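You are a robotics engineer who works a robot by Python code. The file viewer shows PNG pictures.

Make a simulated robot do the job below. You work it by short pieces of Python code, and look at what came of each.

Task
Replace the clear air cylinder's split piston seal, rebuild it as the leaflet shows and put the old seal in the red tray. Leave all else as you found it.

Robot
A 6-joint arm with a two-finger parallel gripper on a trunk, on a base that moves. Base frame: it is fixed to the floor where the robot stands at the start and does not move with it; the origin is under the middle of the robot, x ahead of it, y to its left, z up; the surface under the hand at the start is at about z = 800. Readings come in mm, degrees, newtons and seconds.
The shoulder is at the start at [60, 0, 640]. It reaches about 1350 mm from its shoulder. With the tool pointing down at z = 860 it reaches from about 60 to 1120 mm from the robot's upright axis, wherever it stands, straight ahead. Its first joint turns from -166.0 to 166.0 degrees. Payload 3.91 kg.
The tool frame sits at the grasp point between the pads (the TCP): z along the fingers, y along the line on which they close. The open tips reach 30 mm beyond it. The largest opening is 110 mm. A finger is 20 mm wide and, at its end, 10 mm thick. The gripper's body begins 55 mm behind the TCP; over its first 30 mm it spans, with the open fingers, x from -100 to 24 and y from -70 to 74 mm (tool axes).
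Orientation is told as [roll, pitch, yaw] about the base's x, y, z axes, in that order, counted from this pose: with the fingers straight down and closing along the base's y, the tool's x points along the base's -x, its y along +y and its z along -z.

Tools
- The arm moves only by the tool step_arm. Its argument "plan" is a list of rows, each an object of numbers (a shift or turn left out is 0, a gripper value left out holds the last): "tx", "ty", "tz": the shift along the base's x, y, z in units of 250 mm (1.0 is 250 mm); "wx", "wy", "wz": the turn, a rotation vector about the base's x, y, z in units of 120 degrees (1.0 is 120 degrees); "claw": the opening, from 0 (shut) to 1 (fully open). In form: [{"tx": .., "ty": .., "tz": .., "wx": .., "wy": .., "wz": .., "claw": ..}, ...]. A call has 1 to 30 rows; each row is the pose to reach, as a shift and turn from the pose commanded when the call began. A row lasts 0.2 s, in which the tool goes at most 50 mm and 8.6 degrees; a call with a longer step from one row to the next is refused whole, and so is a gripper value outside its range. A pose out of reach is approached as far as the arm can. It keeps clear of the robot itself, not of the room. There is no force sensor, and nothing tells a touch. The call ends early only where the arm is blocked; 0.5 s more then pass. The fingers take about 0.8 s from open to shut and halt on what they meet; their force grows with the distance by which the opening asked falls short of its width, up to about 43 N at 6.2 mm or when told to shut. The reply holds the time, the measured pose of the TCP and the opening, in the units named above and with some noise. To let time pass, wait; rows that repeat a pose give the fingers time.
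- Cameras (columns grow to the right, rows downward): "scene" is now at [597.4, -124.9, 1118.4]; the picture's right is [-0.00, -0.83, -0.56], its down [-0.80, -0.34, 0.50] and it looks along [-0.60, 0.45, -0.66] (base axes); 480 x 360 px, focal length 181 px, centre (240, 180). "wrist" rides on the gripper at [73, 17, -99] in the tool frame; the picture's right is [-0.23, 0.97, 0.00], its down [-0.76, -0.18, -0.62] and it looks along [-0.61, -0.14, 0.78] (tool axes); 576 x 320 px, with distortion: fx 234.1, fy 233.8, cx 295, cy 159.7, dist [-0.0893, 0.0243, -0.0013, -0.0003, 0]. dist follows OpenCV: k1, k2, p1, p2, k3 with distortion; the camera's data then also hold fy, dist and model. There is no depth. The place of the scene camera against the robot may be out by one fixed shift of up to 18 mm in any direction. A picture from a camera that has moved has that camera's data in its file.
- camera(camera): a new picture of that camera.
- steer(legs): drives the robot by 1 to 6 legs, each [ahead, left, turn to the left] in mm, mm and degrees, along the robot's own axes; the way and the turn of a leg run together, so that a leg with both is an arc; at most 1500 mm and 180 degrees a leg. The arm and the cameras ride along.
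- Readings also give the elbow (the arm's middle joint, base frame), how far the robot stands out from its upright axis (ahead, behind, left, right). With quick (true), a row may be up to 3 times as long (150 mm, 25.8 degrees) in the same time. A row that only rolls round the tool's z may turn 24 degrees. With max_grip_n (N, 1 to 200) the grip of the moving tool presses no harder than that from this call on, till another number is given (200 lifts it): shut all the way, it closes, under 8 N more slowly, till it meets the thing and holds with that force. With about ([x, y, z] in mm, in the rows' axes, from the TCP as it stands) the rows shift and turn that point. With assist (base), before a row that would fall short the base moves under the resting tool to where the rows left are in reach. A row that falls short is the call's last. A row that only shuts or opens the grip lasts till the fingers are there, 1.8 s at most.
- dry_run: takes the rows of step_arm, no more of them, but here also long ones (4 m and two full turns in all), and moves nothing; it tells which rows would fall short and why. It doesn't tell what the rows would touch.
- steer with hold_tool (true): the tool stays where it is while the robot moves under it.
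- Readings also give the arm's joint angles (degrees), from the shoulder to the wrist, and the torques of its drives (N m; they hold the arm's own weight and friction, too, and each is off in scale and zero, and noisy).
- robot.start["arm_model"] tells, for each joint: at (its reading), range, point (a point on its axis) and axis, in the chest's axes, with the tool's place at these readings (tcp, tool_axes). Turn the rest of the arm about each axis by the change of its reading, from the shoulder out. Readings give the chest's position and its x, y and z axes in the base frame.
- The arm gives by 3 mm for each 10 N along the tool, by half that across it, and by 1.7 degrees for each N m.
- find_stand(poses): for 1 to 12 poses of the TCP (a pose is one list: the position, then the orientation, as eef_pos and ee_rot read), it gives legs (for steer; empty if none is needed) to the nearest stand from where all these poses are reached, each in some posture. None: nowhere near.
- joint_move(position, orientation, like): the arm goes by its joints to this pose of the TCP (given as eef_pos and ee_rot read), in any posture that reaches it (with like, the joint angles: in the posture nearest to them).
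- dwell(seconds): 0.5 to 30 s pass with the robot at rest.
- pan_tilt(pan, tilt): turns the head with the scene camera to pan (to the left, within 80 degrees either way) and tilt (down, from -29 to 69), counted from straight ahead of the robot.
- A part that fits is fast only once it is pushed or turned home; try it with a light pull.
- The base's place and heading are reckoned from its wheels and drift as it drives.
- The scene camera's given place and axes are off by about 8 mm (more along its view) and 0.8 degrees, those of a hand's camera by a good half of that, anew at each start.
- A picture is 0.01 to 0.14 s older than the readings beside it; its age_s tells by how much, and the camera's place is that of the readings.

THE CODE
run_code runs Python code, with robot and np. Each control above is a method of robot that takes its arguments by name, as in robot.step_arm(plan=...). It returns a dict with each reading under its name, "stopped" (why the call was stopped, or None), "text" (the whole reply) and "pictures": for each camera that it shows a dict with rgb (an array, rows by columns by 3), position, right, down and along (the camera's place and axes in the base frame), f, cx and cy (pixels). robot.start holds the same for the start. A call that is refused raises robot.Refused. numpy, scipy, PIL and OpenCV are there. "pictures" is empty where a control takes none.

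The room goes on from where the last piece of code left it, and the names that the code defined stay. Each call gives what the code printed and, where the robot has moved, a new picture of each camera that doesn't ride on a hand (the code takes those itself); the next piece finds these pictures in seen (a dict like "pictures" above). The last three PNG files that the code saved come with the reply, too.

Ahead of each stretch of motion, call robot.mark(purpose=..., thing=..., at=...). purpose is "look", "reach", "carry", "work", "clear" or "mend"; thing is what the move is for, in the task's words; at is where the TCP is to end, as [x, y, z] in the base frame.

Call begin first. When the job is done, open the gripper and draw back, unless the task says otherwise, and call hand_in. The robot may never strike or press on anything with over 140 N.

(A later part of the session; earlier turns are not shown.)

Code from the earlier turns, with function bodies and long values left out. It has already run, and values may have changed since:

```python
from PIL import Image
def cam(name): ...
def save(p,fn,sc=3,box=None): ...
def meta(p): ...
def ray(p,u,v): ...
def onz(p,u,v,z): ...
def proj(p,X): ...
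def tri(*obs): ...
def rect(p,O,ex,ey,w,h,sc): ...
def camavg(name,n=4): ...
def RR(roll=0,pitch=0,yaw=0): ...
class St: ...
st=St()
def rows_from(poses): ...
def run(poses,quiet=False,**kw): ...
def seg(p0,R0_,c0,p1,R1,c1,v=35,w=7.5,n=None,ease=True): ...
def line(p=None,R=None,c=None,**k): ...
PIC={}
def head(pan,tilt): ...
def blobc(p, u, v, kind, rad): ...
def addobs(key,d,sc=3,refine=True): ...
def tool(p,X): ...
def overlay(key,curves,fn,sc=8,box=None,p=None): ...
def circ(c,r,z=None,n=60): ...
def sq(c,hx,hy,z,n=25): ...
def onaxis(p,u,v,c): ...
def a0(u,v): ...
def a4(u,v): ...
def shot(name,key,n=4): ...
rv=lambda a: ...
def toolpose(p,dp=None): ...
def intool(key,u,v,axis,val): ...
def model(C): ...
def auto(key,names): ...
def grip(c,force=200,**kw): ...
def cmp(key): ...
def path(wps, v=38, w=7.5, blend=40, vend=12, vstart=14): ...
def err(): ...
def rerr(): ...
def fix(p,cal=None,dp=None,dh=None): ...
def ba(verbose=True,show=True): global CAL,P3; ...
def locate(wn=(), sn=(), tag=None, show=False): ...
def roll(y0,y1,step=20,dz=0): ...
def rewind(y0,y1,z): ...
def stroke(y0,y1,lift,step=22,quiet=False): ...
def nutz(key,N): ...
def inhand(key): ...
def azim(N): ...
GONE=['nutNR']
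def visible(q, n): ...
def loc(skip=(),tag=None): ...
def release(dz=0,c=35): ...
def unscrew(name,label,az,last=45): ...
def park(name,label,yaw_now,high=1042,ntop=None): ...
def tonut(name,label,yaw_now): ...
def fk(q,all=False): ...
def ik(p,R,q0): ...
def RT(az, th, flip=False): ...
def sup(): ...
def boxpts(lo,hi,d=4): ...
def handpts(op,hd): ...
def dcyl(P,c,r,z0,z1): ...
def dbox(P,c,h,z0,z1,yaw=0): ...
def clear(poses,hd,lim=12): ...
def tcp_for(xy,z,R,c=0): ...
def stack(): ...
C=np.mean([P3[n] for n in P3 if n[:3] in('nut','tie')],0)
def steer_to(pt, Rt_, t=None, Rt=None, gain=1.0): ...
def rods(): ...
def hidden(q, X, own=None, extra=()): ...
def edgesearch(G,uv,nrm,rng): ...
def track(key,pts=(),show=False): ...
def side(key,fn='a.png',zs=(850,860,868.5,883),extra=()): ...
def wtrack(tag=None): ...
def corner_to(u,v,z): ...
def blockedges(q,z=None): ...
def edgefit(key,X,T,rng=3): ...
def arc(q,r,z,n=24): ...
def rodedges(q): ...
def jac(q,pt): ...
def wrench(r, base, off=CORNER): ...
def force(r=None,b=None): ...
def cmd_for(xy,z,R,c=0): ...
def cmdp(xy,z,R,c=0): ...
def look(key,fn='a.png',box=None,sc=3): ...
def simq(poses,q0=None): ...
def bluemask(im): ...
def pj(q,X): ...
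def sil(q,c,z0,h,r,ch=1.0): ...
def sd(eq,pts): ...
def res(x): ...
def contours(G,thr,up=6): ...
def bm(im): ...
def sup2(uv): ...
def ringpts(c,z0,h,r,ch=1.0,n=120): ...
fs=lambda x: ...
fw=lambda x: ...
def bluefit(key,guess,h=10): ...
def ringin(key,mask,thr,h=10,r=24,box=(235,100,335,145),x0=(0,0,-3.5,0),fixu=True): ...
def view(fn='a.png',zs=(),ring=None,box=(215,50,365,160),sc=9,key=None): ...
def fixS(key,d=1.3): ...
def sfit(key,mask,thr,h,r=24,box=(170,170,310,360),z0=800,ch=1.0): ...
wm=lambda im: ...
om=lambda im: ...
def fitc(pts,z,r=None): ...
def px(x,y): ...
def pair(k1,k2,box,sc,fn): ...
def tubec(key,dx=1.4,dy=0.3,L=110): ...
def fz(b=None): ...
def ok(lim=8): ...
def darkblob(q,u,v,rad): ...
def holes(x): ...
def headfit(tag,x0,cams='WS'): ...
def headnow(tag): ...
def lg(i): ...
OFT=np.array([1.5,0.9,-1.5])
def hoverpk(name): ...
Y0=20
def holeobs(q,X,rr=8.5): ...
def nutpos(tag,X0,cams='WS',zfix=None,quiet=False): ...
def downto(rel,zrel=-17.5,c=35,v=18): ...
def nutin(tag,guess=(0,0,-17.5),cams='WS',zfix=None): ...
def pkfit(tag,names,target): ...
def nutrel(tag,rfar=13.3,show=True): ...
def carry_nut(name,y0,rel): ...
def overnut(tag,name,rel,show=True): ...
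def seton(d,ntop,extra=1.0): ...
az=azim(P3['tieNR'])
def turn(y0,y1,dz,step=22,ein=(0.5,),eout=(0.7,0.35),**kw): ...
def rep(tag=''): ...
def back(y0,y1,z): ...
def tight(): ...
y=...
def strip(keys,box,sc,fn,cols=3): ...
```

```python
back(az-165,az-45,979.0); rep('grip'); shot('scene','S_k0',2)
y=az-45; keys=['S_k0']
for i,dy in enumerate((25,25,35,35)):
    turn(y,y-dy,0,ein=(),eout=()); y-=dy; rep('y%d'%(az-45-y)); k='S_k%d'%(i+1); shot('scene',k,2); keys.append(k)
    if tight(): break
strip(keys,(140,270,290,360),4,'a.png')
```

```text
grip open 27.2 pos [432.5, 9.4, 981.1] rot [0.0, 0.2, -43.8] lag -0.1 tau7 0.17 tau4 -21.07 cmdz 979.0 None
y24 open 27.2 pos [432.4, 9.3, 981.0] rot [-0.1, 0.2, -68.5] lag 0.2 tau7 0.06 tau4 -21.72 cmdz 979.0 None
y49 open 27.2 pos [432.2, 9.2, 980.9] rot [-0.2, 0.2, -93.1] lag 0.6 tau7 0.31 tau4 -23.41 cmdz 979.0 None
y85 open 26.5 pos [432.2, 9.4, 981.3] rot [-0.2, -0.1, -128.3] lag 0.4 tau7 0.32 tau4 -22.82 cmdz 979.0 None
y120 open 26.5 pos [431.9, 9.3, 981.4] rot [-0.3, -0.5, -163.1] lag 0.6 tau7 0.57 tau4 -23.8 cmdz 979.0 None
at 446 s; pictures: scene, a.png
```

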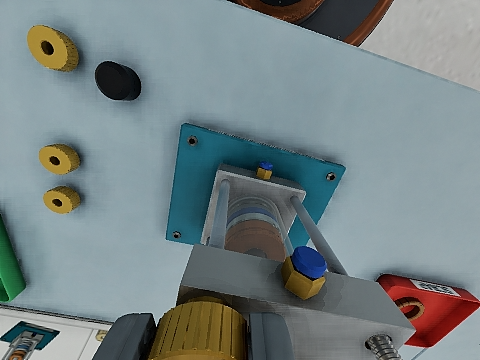

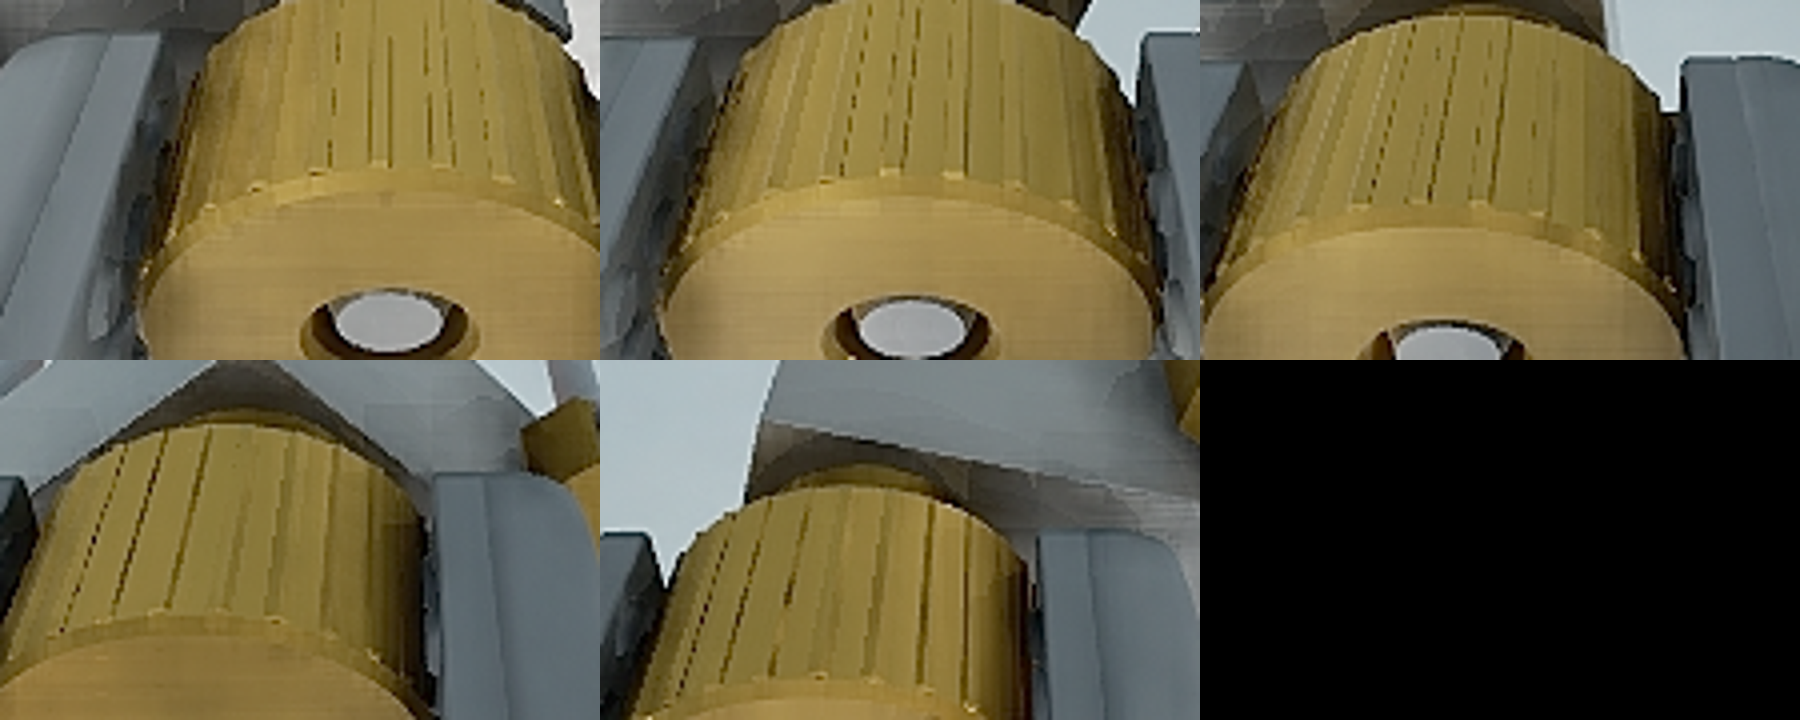

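```python
back(az-165,az-105,979.0); rep('grip'); shot('scene','S_k0',2); shot('wrist','W_k0',2)
y=az-105; keys=['S_k0']
for i,dy in enumerate((8,8,8,8,8)):
    turn(y,y-dy,0,ein=(),eout=()); y-=dy; rep('y%d'%(az-105-y)); k='S_k%d'%(i+1); shot('scene',k,2); shot('wrist','W_k%d'%(i+1),2); keys.append(k)
    if abs(st.last['joint torques'][6])>1.3: break
strip(keys,(140,270,290,360),4,'a.png')
```

```text
grip open 26.3 pos [432.1, 9.2, 981.3] rot [-0.1, -0.1, -103.7] lag 0.0 tau7 0.04 tau4 -21.61 cmdz 979.0 None
y8 open 26.3 pos [432.1, 9.1, 981.3] rot [-0.2, 0.0, -110.6] lag 1.1 tau7 0.63 tau4 -21.69 cmdz 979.0 None
y16 open 26.7 pos [432.4, 7.6, 981.8] rot [-0.2, 0.0, -118.9] lag 0.8 tau7 0.44 tau4 -21.67 cmdz 979.0 None
y24 open 26.7 pos [432.3, 7.6, 981.8] rot [-0.3, -0.1, -127.3] lag 0.4 tau7 0.23 tau4 -20.94 cmdz 979.0 None
y32 open 26.4 pos [432.3, 8.9, 981.1] rot [-0.1, -0.2, -135.8] lag -0.1 tau7 0.12 tau4 -21.28 cmdz 979.0 None
y40 open 26.4 pos [431.8, 8.7, 981.1] rot [0.0, -0.3, -143.0] lag 0.7 tau7 0.63 tau4 -21.64 cmdz 979.0 None
at 452 s; pictures: scene, a.png
```

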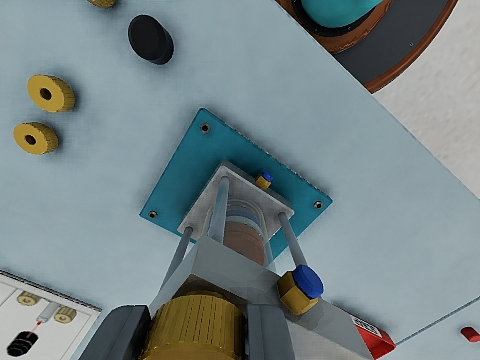

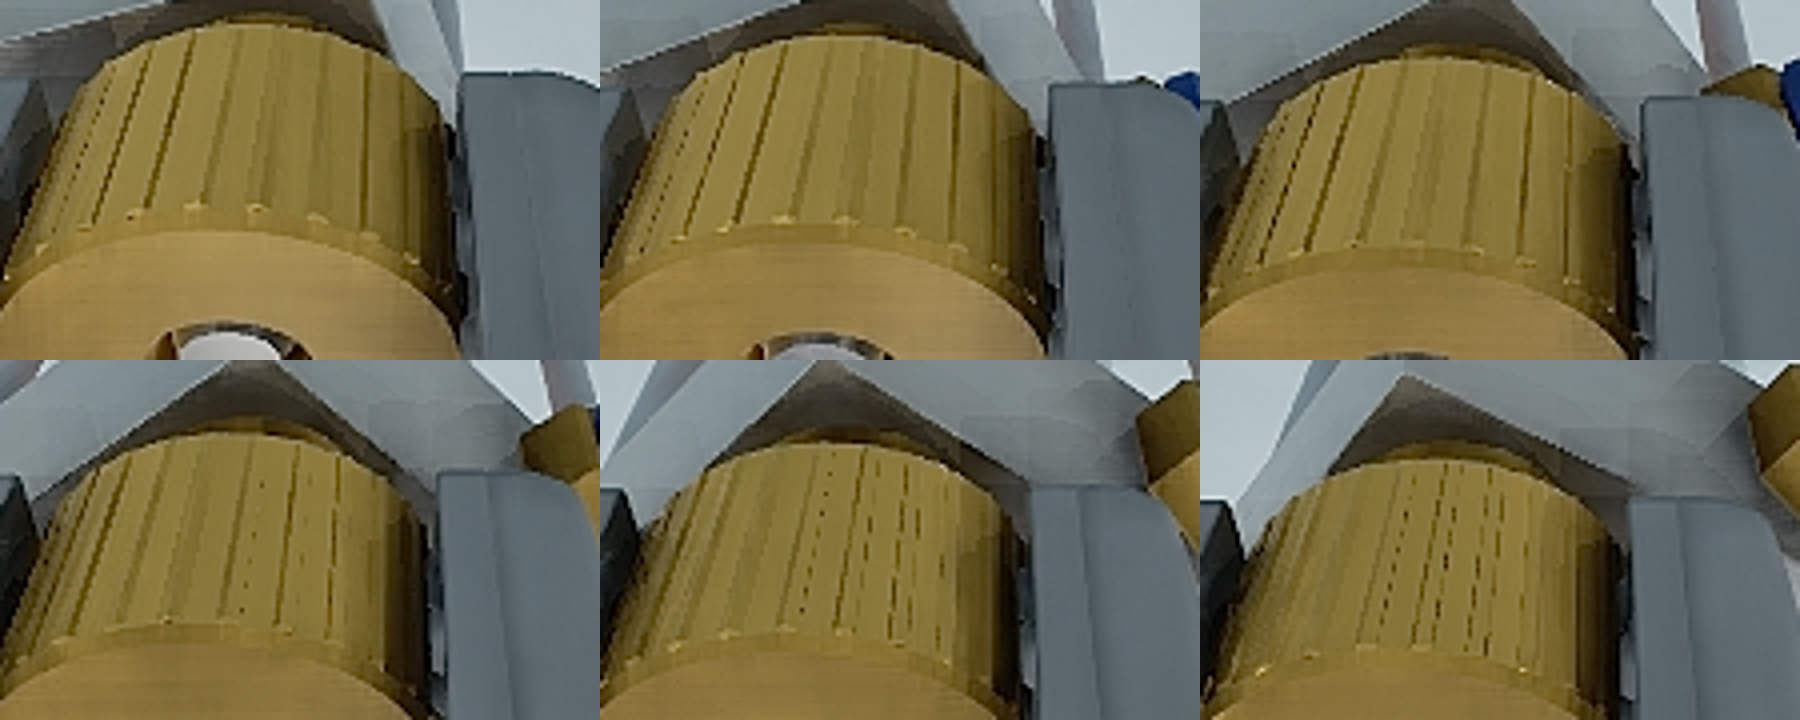

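```python
print(GONE)
def fetch(name,yaw_now,tag,prev):
    robot.mark(purpose='clear',thing='nut',at=np.r_[st.p[:2],1030].round(1).tolist())
    run([(st.p,st.R,34)],quiet=True)
    for g in ('nut'+prev,prev):
        if g in GONE: GONE.remove(g)
    a=st.p.copy(); pe=hoverpk(name); Ry=lambda f:RR(yaw=yaw_now+(Y0-yaw_now)*f)
    wps=[(a+[0,0,22],Ry(0.03),35),(np.r_[a[:2],1034],Ry(0.2),36),(np.r_[a[:2]*0.45+pe[:2]*0.55,1034],Ry(0.5),38),(np.r_[a[:2]*0.06+pe[:2]*0.94,990],Ry(0.72),38),(pe+[0,0,30],Ry(0.97),38),(pe,Ry(1),38)]
    ps=path(wps,v=38,w=8.2,blend=[8,16,35,35,12],vend=10,vstart=10)
    cl=clear(ps,(0,22),10); print(len(ps),cl)
    assert all(v>2 for k,v in cl.items() if k[1]!='table' and k!=('finger','tie'+prev))
    robot.mark(purpose='reach',thing='nut',at=(pe-[0,0,33]).round(1).tolist())
    run(ps,quiet=True)
    shot('wrist','W_'+tag); shot('scene','S_'+tag)
    X,rel=nutpos(tag,P3['pk'+name]); return rel
rel=fetch('FL',y,'b0','NR')
save(PIC['W_b0'],'a.png',3)
```

```text
['nutNR', 'nutFL', 'nutFR', 'nutNL']
25 {}
WS nut [ 466.55 -150.55  814.82] in hand [ -0.82  -1.84 -52.18] res 0.49
at 458 s; pictures: scene, a.png
```

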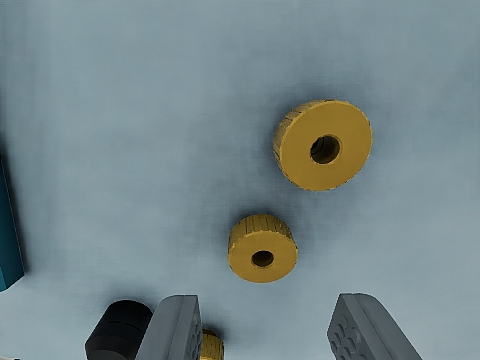

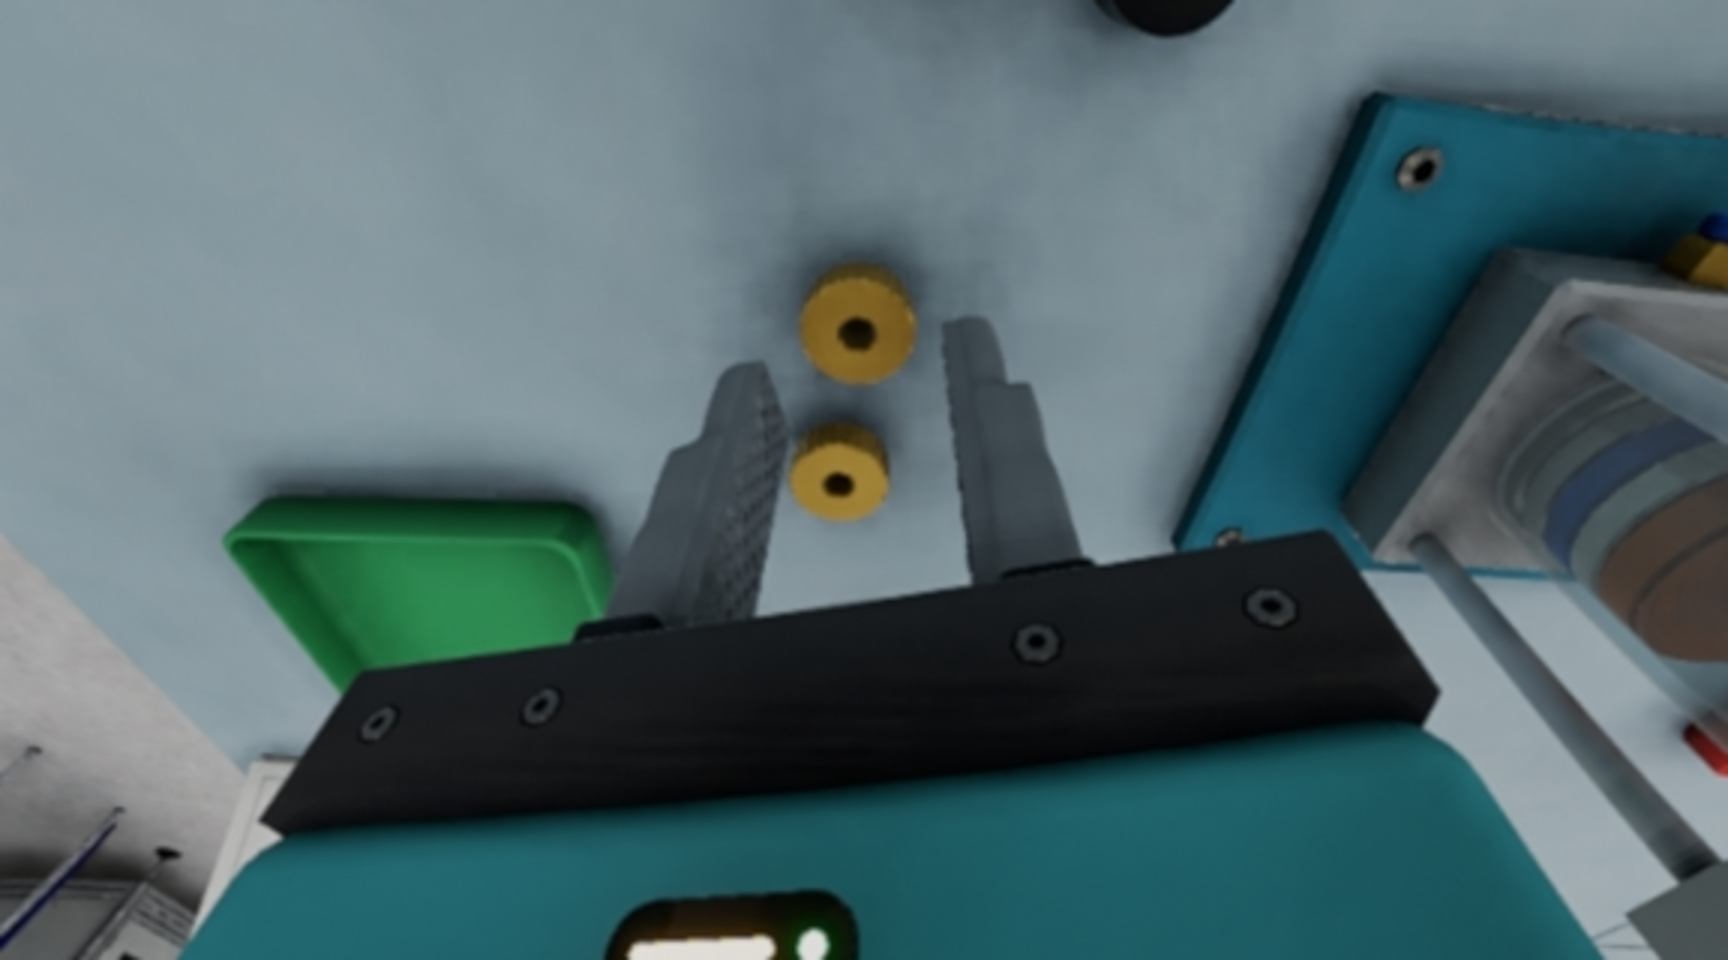

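```python
def take(rel,tag):
    downto(rel+np.array([0,0.7,0]))
    shot('wrist','W_'+tag); shot('scene','S_'+tag); r0=nutrel(tag,14)
    if abs(r0[0]-0.25)>1.6 or abs(r0[1]+0.7)>3 or abs(r0[2]+17.9)>2.5:
        run(line(p=st.p+st.R.apply([r0[0]-0.25,r0[1]+0.7,0])+[0,0,r0[2]+17.9],n=2),quiet=True)
    run([(st.p,st.R,0)],quiet=True,max_grip_n=200); assert 25.5<st.last['opening']<28.5
    shot('wrist','W_'+tag+'g'); shot('scene','S_'+tag+'g'); return nutrel(tag+'g',14)+np.array([-0.25,0,0.4])
def carry_nut(name,y0,rel,zc=1044):
    T=P3['tie'+name]; y1=azim(T)+167; Ry=lambda f:RR(yaw=y0+(y1-y0)*f)
    pe=np.r_[T[:2],1000.0+(-17.7-rel[2])]-Ry(1).apply([rel[0],0,0])+OFT
    a=st.p.copy()
    wps=[(a+[0,0,45],Ry(0.06),0),(np.r_[a[:2]*0.88+pe[:2]*0.12,1000],Ry(0.4),0),(np.r_[a[:2]*0.5+pe[:2]*0.5,zc],Ry(0.65),0),(np.r_[pe[:2],zc],Ry(0.93),0),(pe,Ry(1),0)]
    ps=path(wps,v=38,w=8.2,blend=[20,40,30,12],vend=8)
    cl=clear([(p,R,27) for p,R,c in ps],(0,22),12); print(len(ps),cl)
    assert all(v>3 for k,v in cl.items() if k[1]!='table')
    assert all(np.linalg.norm(p[:2]-C[:2])>40 or p[2]>1036 for p,R,c in ps)
    robot.mark(purpose='carry',thing='nut',at=np.r_[pe[:2],983].round(1).tolist())
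    run(ps,quiet=True); return y1
rel=take(rel,'b1')
y1=carry_nut('FL',20,rel)
base=np.array(st.last['joint torques'])
d=overnut('b3','FL',rel)
```

```text
nutrel [ -1.09  -0.29 -16.49] edge row 351.9 grad 16.5
nutrel [ -1.19  -0.32 -16.47] edge row 352.0 grad 20.4
24 {('finger', 'tieFL'): 10.3}
true [ 491.5    77.19 1001.14] [  0.09   0.02 176.93] dp [-0.4  -0.51  0.94] [('WnutNR', 0.4), ('WholeFL', 0.2), ('SholeNL', 0.3), ('SholeFL', 0.2)]
nut - tie [-1.75 -0.15] nut top 985.07
at 465 s; pictures: scene, a.png, b.png
```

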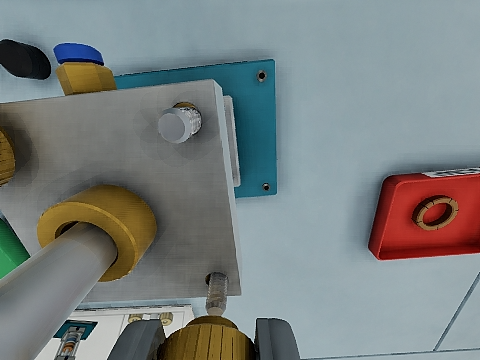

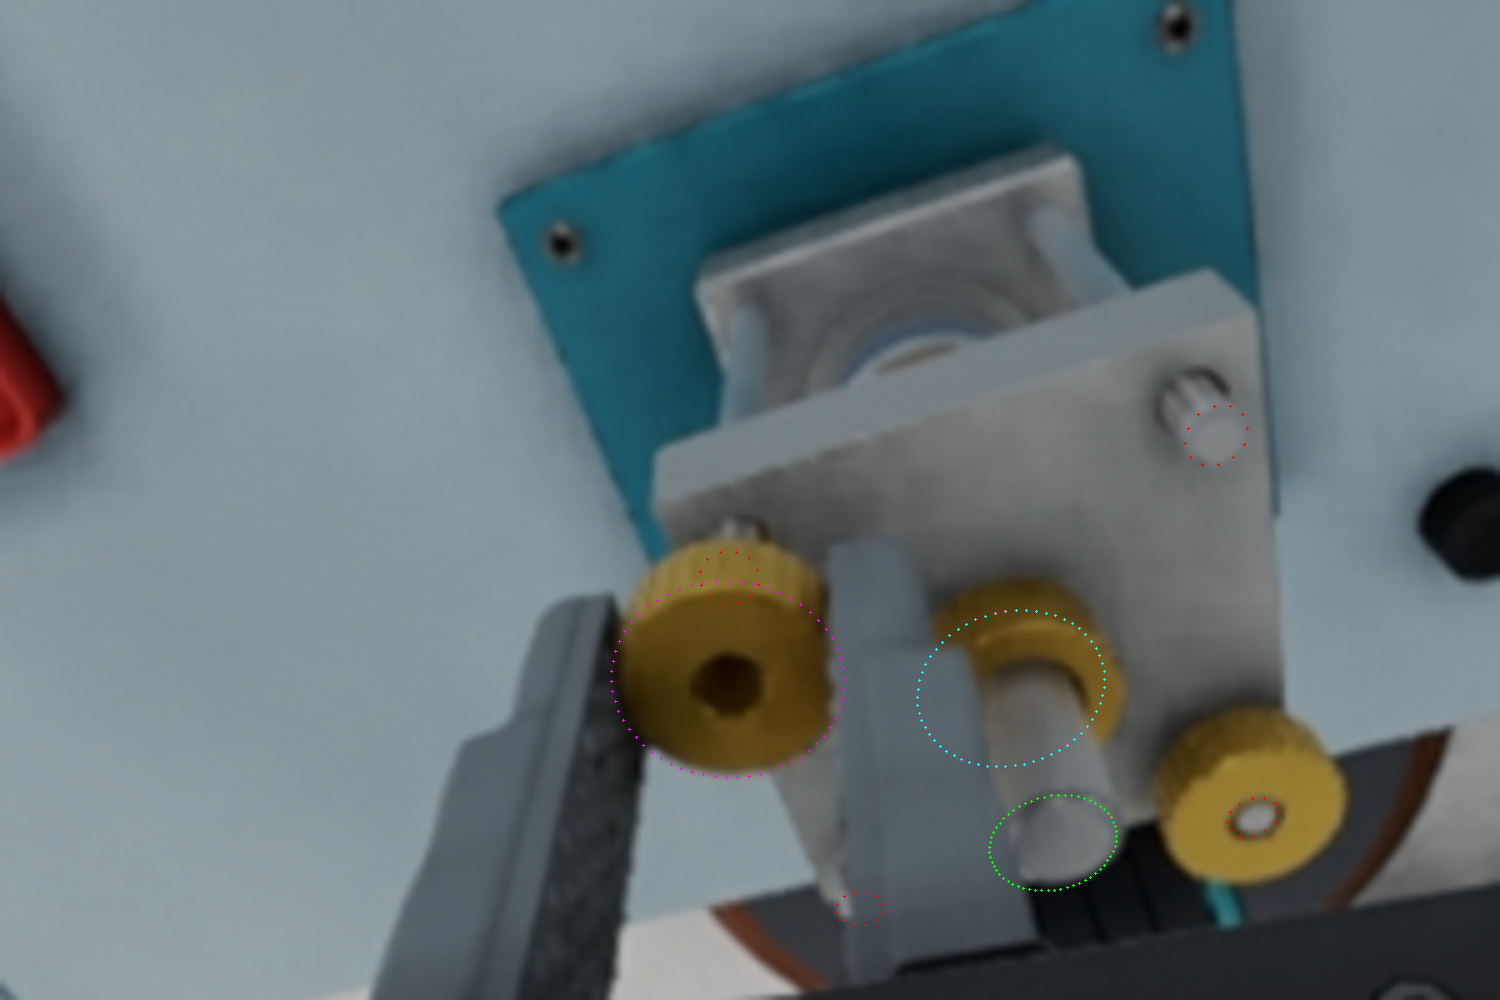

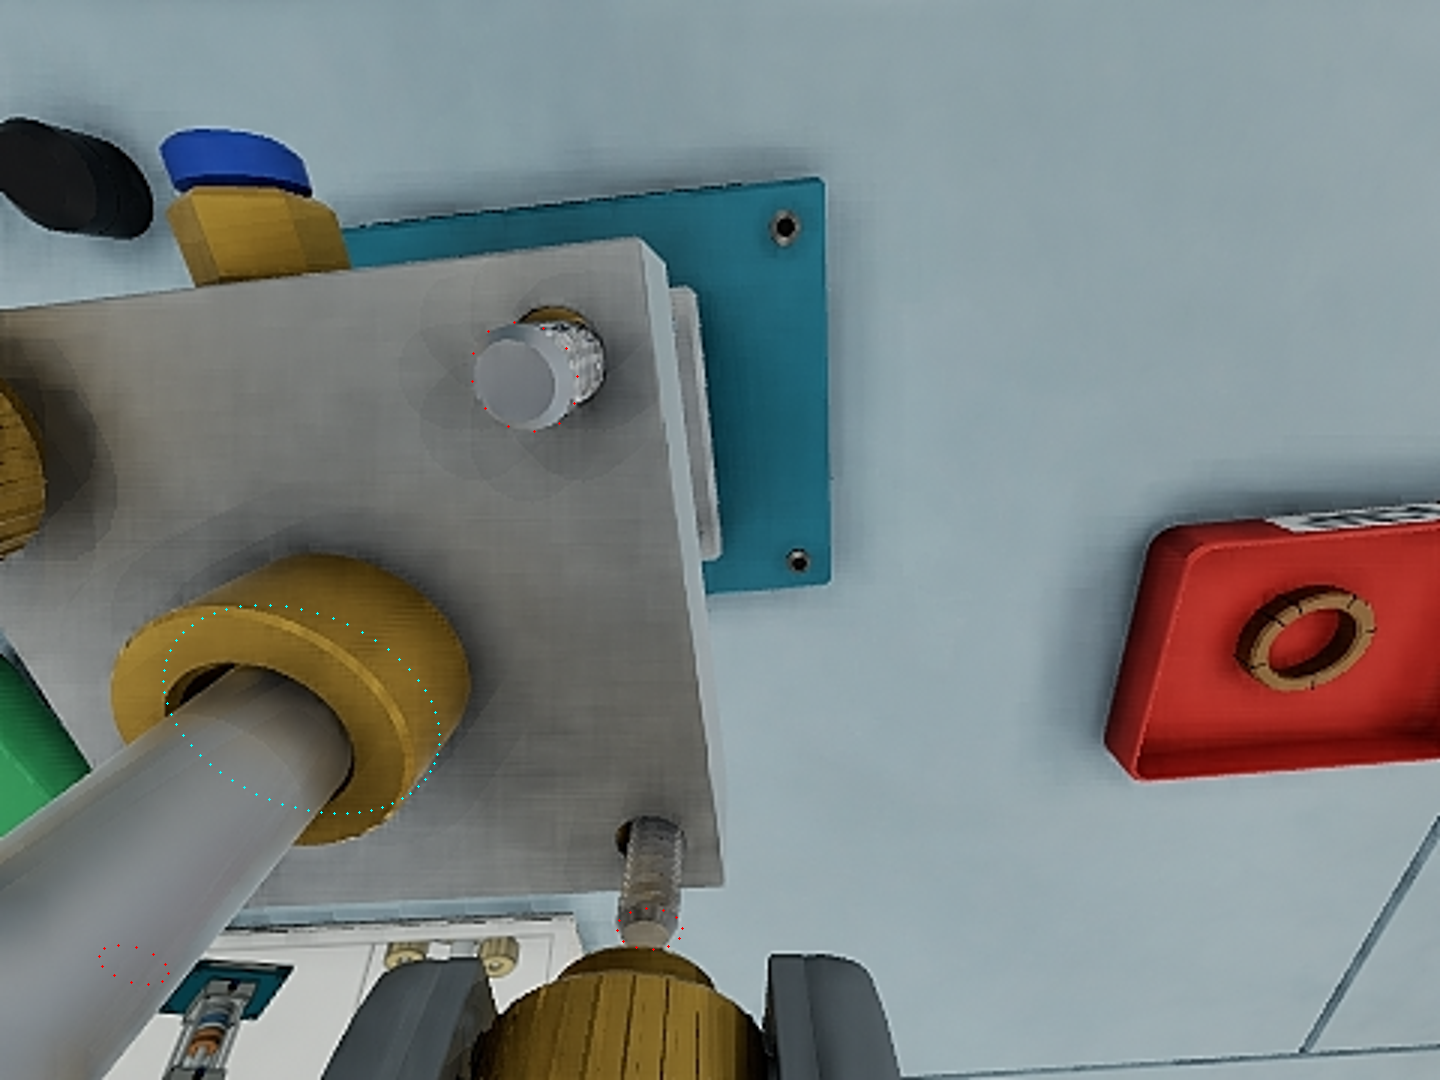

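```python
def turn(y0,y1,dz,step=22,ein=(0.5,),eout=(0.7,0.35),ecc=0.0,**kw):
    tot=abs(y1-y0); n=max(int(np.ceil(tot/step-sum(ein)-sum(eout))),0)
    w=np.r_[ein,np.ones(n),eout]; s=np.cumsum(w)/w.sum()
    p0=st.p.copy(); e=np.array([ecc,0,0])
    mk=lambda e:[(p0+[0,0,dz*f]+RR(yaw=y0).apply(e)-RR(yaw=y0+(y1-y0)*f).apply(e),RR(yaw=y0+(y1-y0)*f),st.c) for f in s]
    try: return run(mk(e),quiet=True,**kw)
    except robot.Refused as ex:
        print('refused',str(ex)[:200]); return run(mk(e*0),quiet=True,**kw)
seton(d,985.07); ok()
d=overnut('b4','FL',rel,False)
az=azim(P3['tieFL'])
top=st.t[2]+rel[2]
if top<967.3:
    robot.mark(purpose='work',thing='nut',at=np.r_[st.p[:2],979].round(1).tolist())
    turn(az+167,az-167,-1.2,ecc=rel[0]); rep('s1')
    d=overnut('b5','FL',rel)
```

```text
F [ 3.2  0.8 -8.3] cmd z 977.1 read [494.0, 77.6, 983.0]
true [493.59  77.12 982.64] [  0.05  -0.02 176.87] dp [-0.41 -0.48 -0.36] [('WholeFR', 0.2), ('WholeFL', 0.1), ('SholeNL', 0.2), ('SholeFL', 0.2)]
nut - tie [ 0.33 -0.21] nut top 966.57
s1 open 26.4 pos [494.9, 78.4, 980.4] rot [0.0, 0.0, -156.4] lag 0.6 tau7 0.25 tau4 -17.78 cmdz 975.9 None
true [493.53  76.9  980.83] [   0.03   -0.06 -156.35] dp [-1.37 -1.5   0.43] [('WholeFR', 0.2), ('WholeFL', 0.5)]
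nut - tie [0.  0.2] nut top 964.76
at 470 s; pictures: scene, a.png, b.png
```

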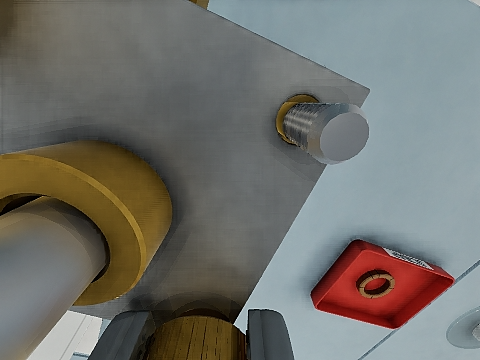

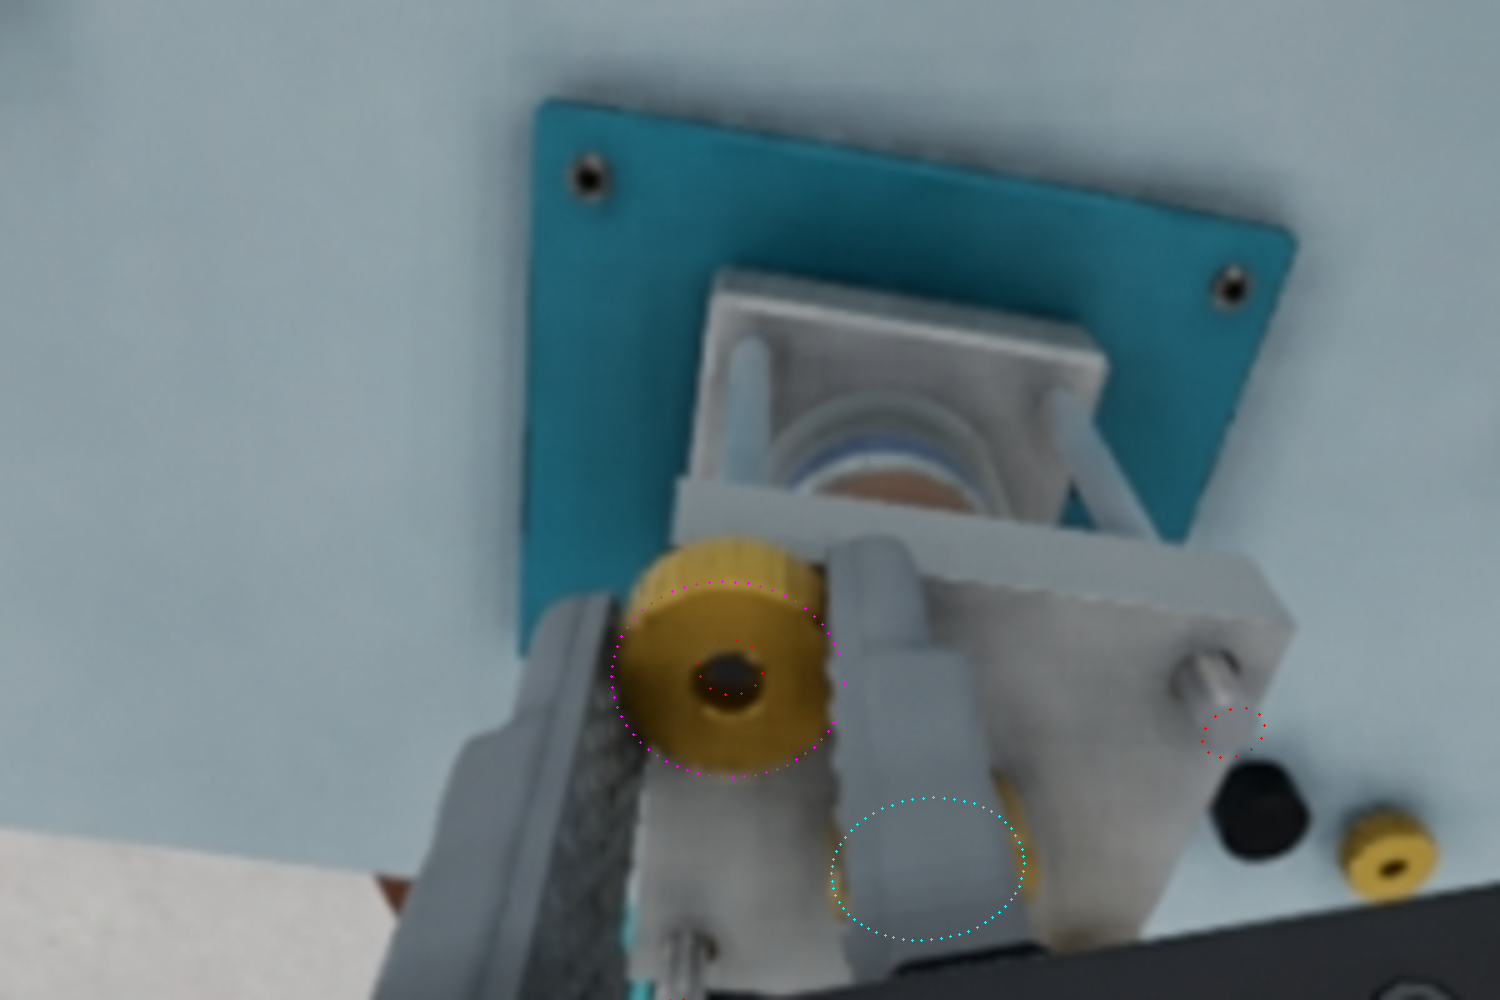

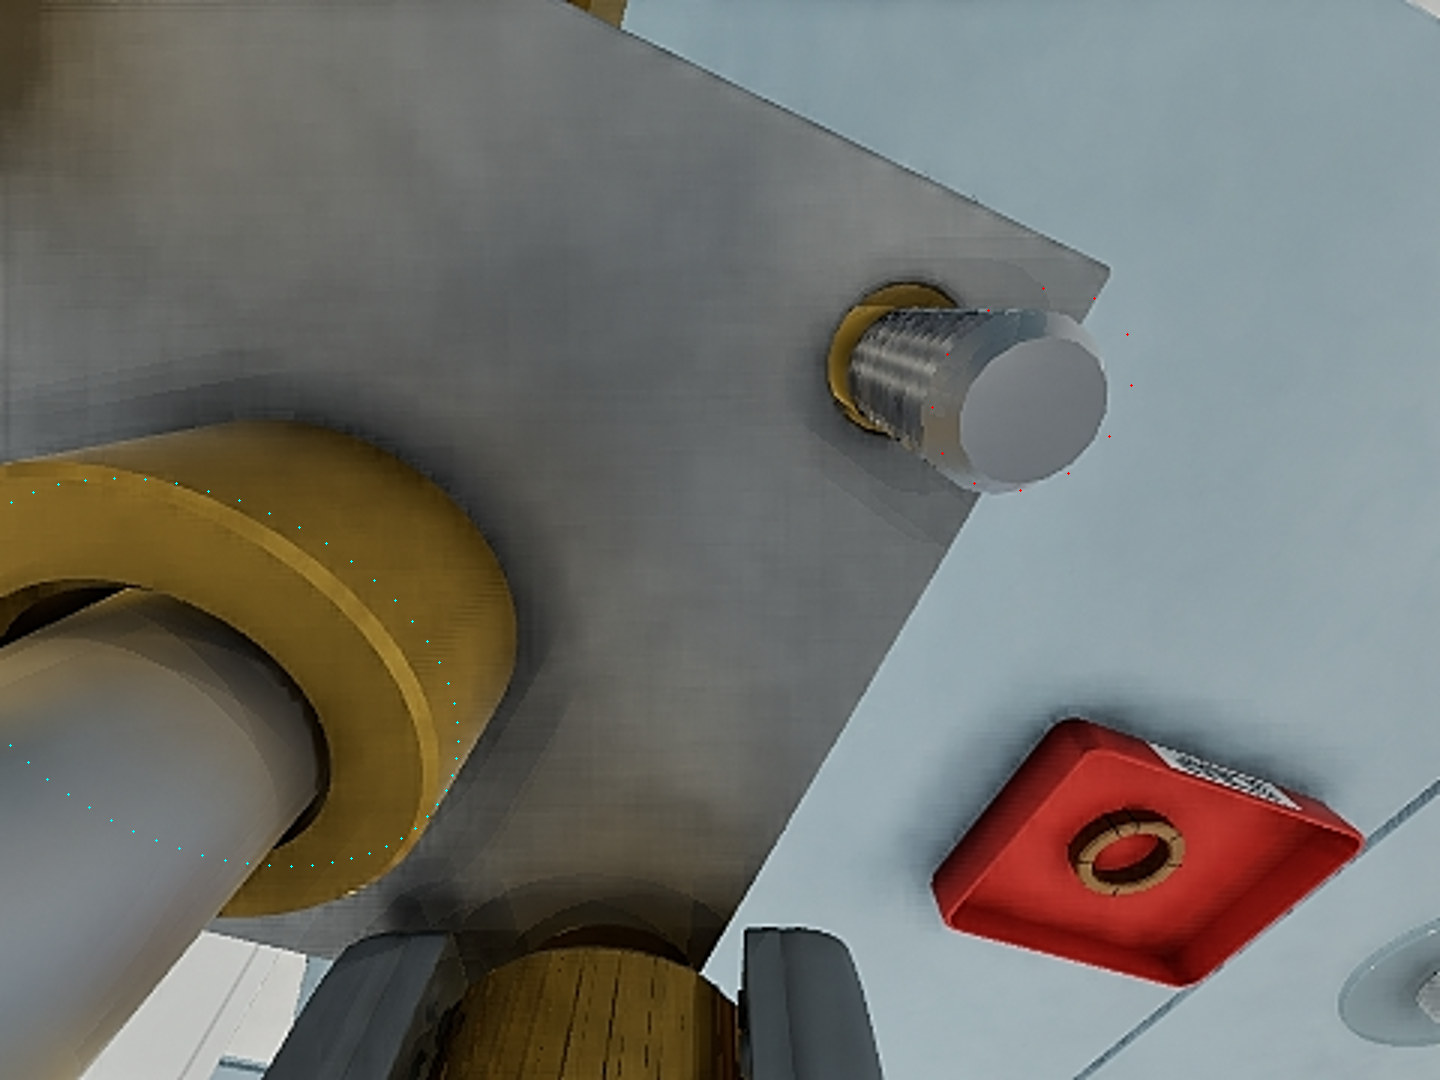

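```python
def back(y0,y1,z,dxy=(0,0)):
    p0=st.p.copy(); tot=abs(y1-y0); n=int(np.ceil(tot/23-1)); w=np.r_[0.5,np.ones(n),0.5]; s=np.cumsum(w)/w.sum()
    if z-p0[2]>2: p0[2]=z-1; run([(p0,st.R,st.c)],quiet=True)
    p1=np.r_[p0[:2]+np.array(dxy),z]
    ps=[(p0,RR(yaw=y0),34)]+[(p0+(p1-p0)*f,RR(yaw=y0+(y1-y0)*f),34) for f in s]
    run(ps,quiet=True)
    run([(st.p,st.R,0)],quiet=True,max_grip_n=200)
    assert 25<st.last['opening']<29, st.last['opening']
def rundown(name,ecc,z=979.0,last=140):
    az=azim(P3['tie'+name]); dxy=st.R.apply([ecc,0,0])[:2]
    for k in(2,3,4):
        back(az-167,az+167,z,dxy); dxy=(0,0); o=st.last['opening']
        turn(az+167,az-167,-1.15); rep('s%d (grip %.1f)'%(k,o))
        assert not st.last['stopped']
    y=az-167+last+45
    back(az-167,y,z-0.5); rep('grip'); o=st.last['opening']
    turn(y,y-last,-0.2,eout=(0.6,)); y-=last; rep('s5'); t=[st.last['joint torques'][6]]
    while max(t)<0.4 and y-11>az-168:
        turn(y,y-11,0,ein=(),eout=()); y-=11; rep('s5+'); t.append(st.last['joint torques'][6])
    return y,max(t)>=0.4
y,isT=rundown('FL',rel[0]); print(y,isT)
loc(tag='b6'); print(nutz('W_b6',P3['tieFL'])); strip(['W_a7','W_b6'],(255,100,320,165),9,'a.png',2)
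```

```text
s2 (grip 26.3) open 26.6 pos [494.6, 78.3, 979.2] rot [-0.2, -0.3, -156.0] lag 1.0 tau7 0.43 tau4 -21.86 cmdz 977.8 None
s3 (grip 26.5) open 26.5 pos [496.3, 77.7, 979.8] rot [-0.2, -0.3, -156.1] lag 0.9 tau7 0.38 tau4 -21.1 cmdz 977.8 None
s4 (grip 26.2) open 26.2 pos [496.9, 79.1, 981.0] rot [0.1, -0.2, -156.2] lag 0.8 tau7 0.44 tau4 -21.34 cmdz 977.8 None
grip open 26.5 pos [494.9, 78.9, 978.8] rot [0.2, 0.3, 28.1] lag 0.1 tau7 0.16 tau4 -21.13 cmdz 978.5 None
s5 open 26.7 pos [494.2, 77.9, 979.1] rot [-0.2, 0.1, -111.6] lag 0.4 tau7 0.25 tau4 -22.64 cmdz 978.3 None
s5+ open 26.2 pos [494.4, 78.3, 979.1] rot [-0.3, -0.2, -123.0] lag 0.0 tau7 0.09 tau4 -22.3 cmdz 978.3 None
s5+ open 26.8 pos [494.5, 78.2, 979.1] rot [-0.3, -0.2, -133.3] lag 0.7 tau7 0.53 tau4 -21.91 cmdz 978.3 None
-134.00697474294444 True
true [494.39  76.97 979.84] [  -0.27   -0.25 -133.21] dp [-0.11 -1.23  0.74] [('WholeFR', 0.4), ('WholeNL', 0.2), ('WholeFL', 0.2)]
[494.77  77.44 963.22]
at 504 s; pictures: scene, a.png
```

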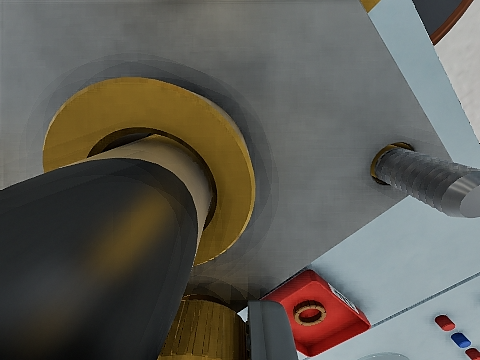

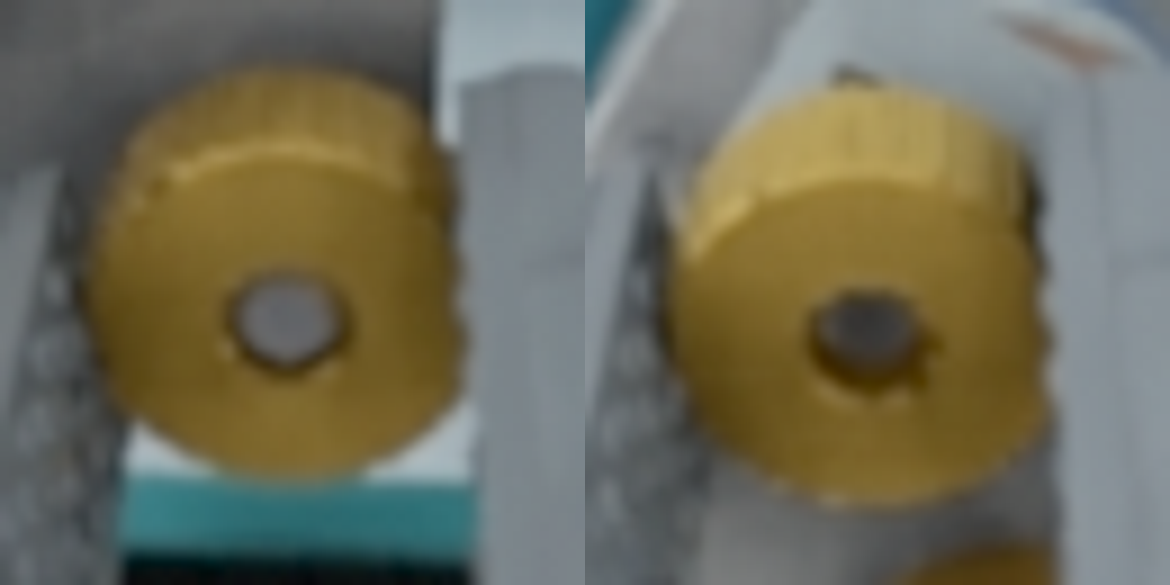

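```python
def blk(x=None,hw=42.75,th=23.8):
    x=np.array([C[0]+0.5,C[1]-0.4,944.6,0,0,2.33]) if x is None else x
    R_=RR(x[3],x[4],x[5]); s=np.linspace(-1,1,25); o=np.ones(25)
    e=np.vstack([np.c_[s,o],np.c_[s,-o],np.c_[o,s],np.c_[-o,s]])*hw
    return [x[:3]+R_.apply(np.c_[e,np.zeros(100)]),x[:3]+R_.apply(np.c_[e,np.full(100,-th)])]
overlay('W_b3',blk(),'a.png',7,(240,30,420,190))
overlay('W_b5',blk(),'b.png',7,(240,60,420,200))
overlay('W_a3',blk(),'c.png',7,(130,0,330,170))
```

```text
at 504 s; pictures: a.png, b.png, c.png
```

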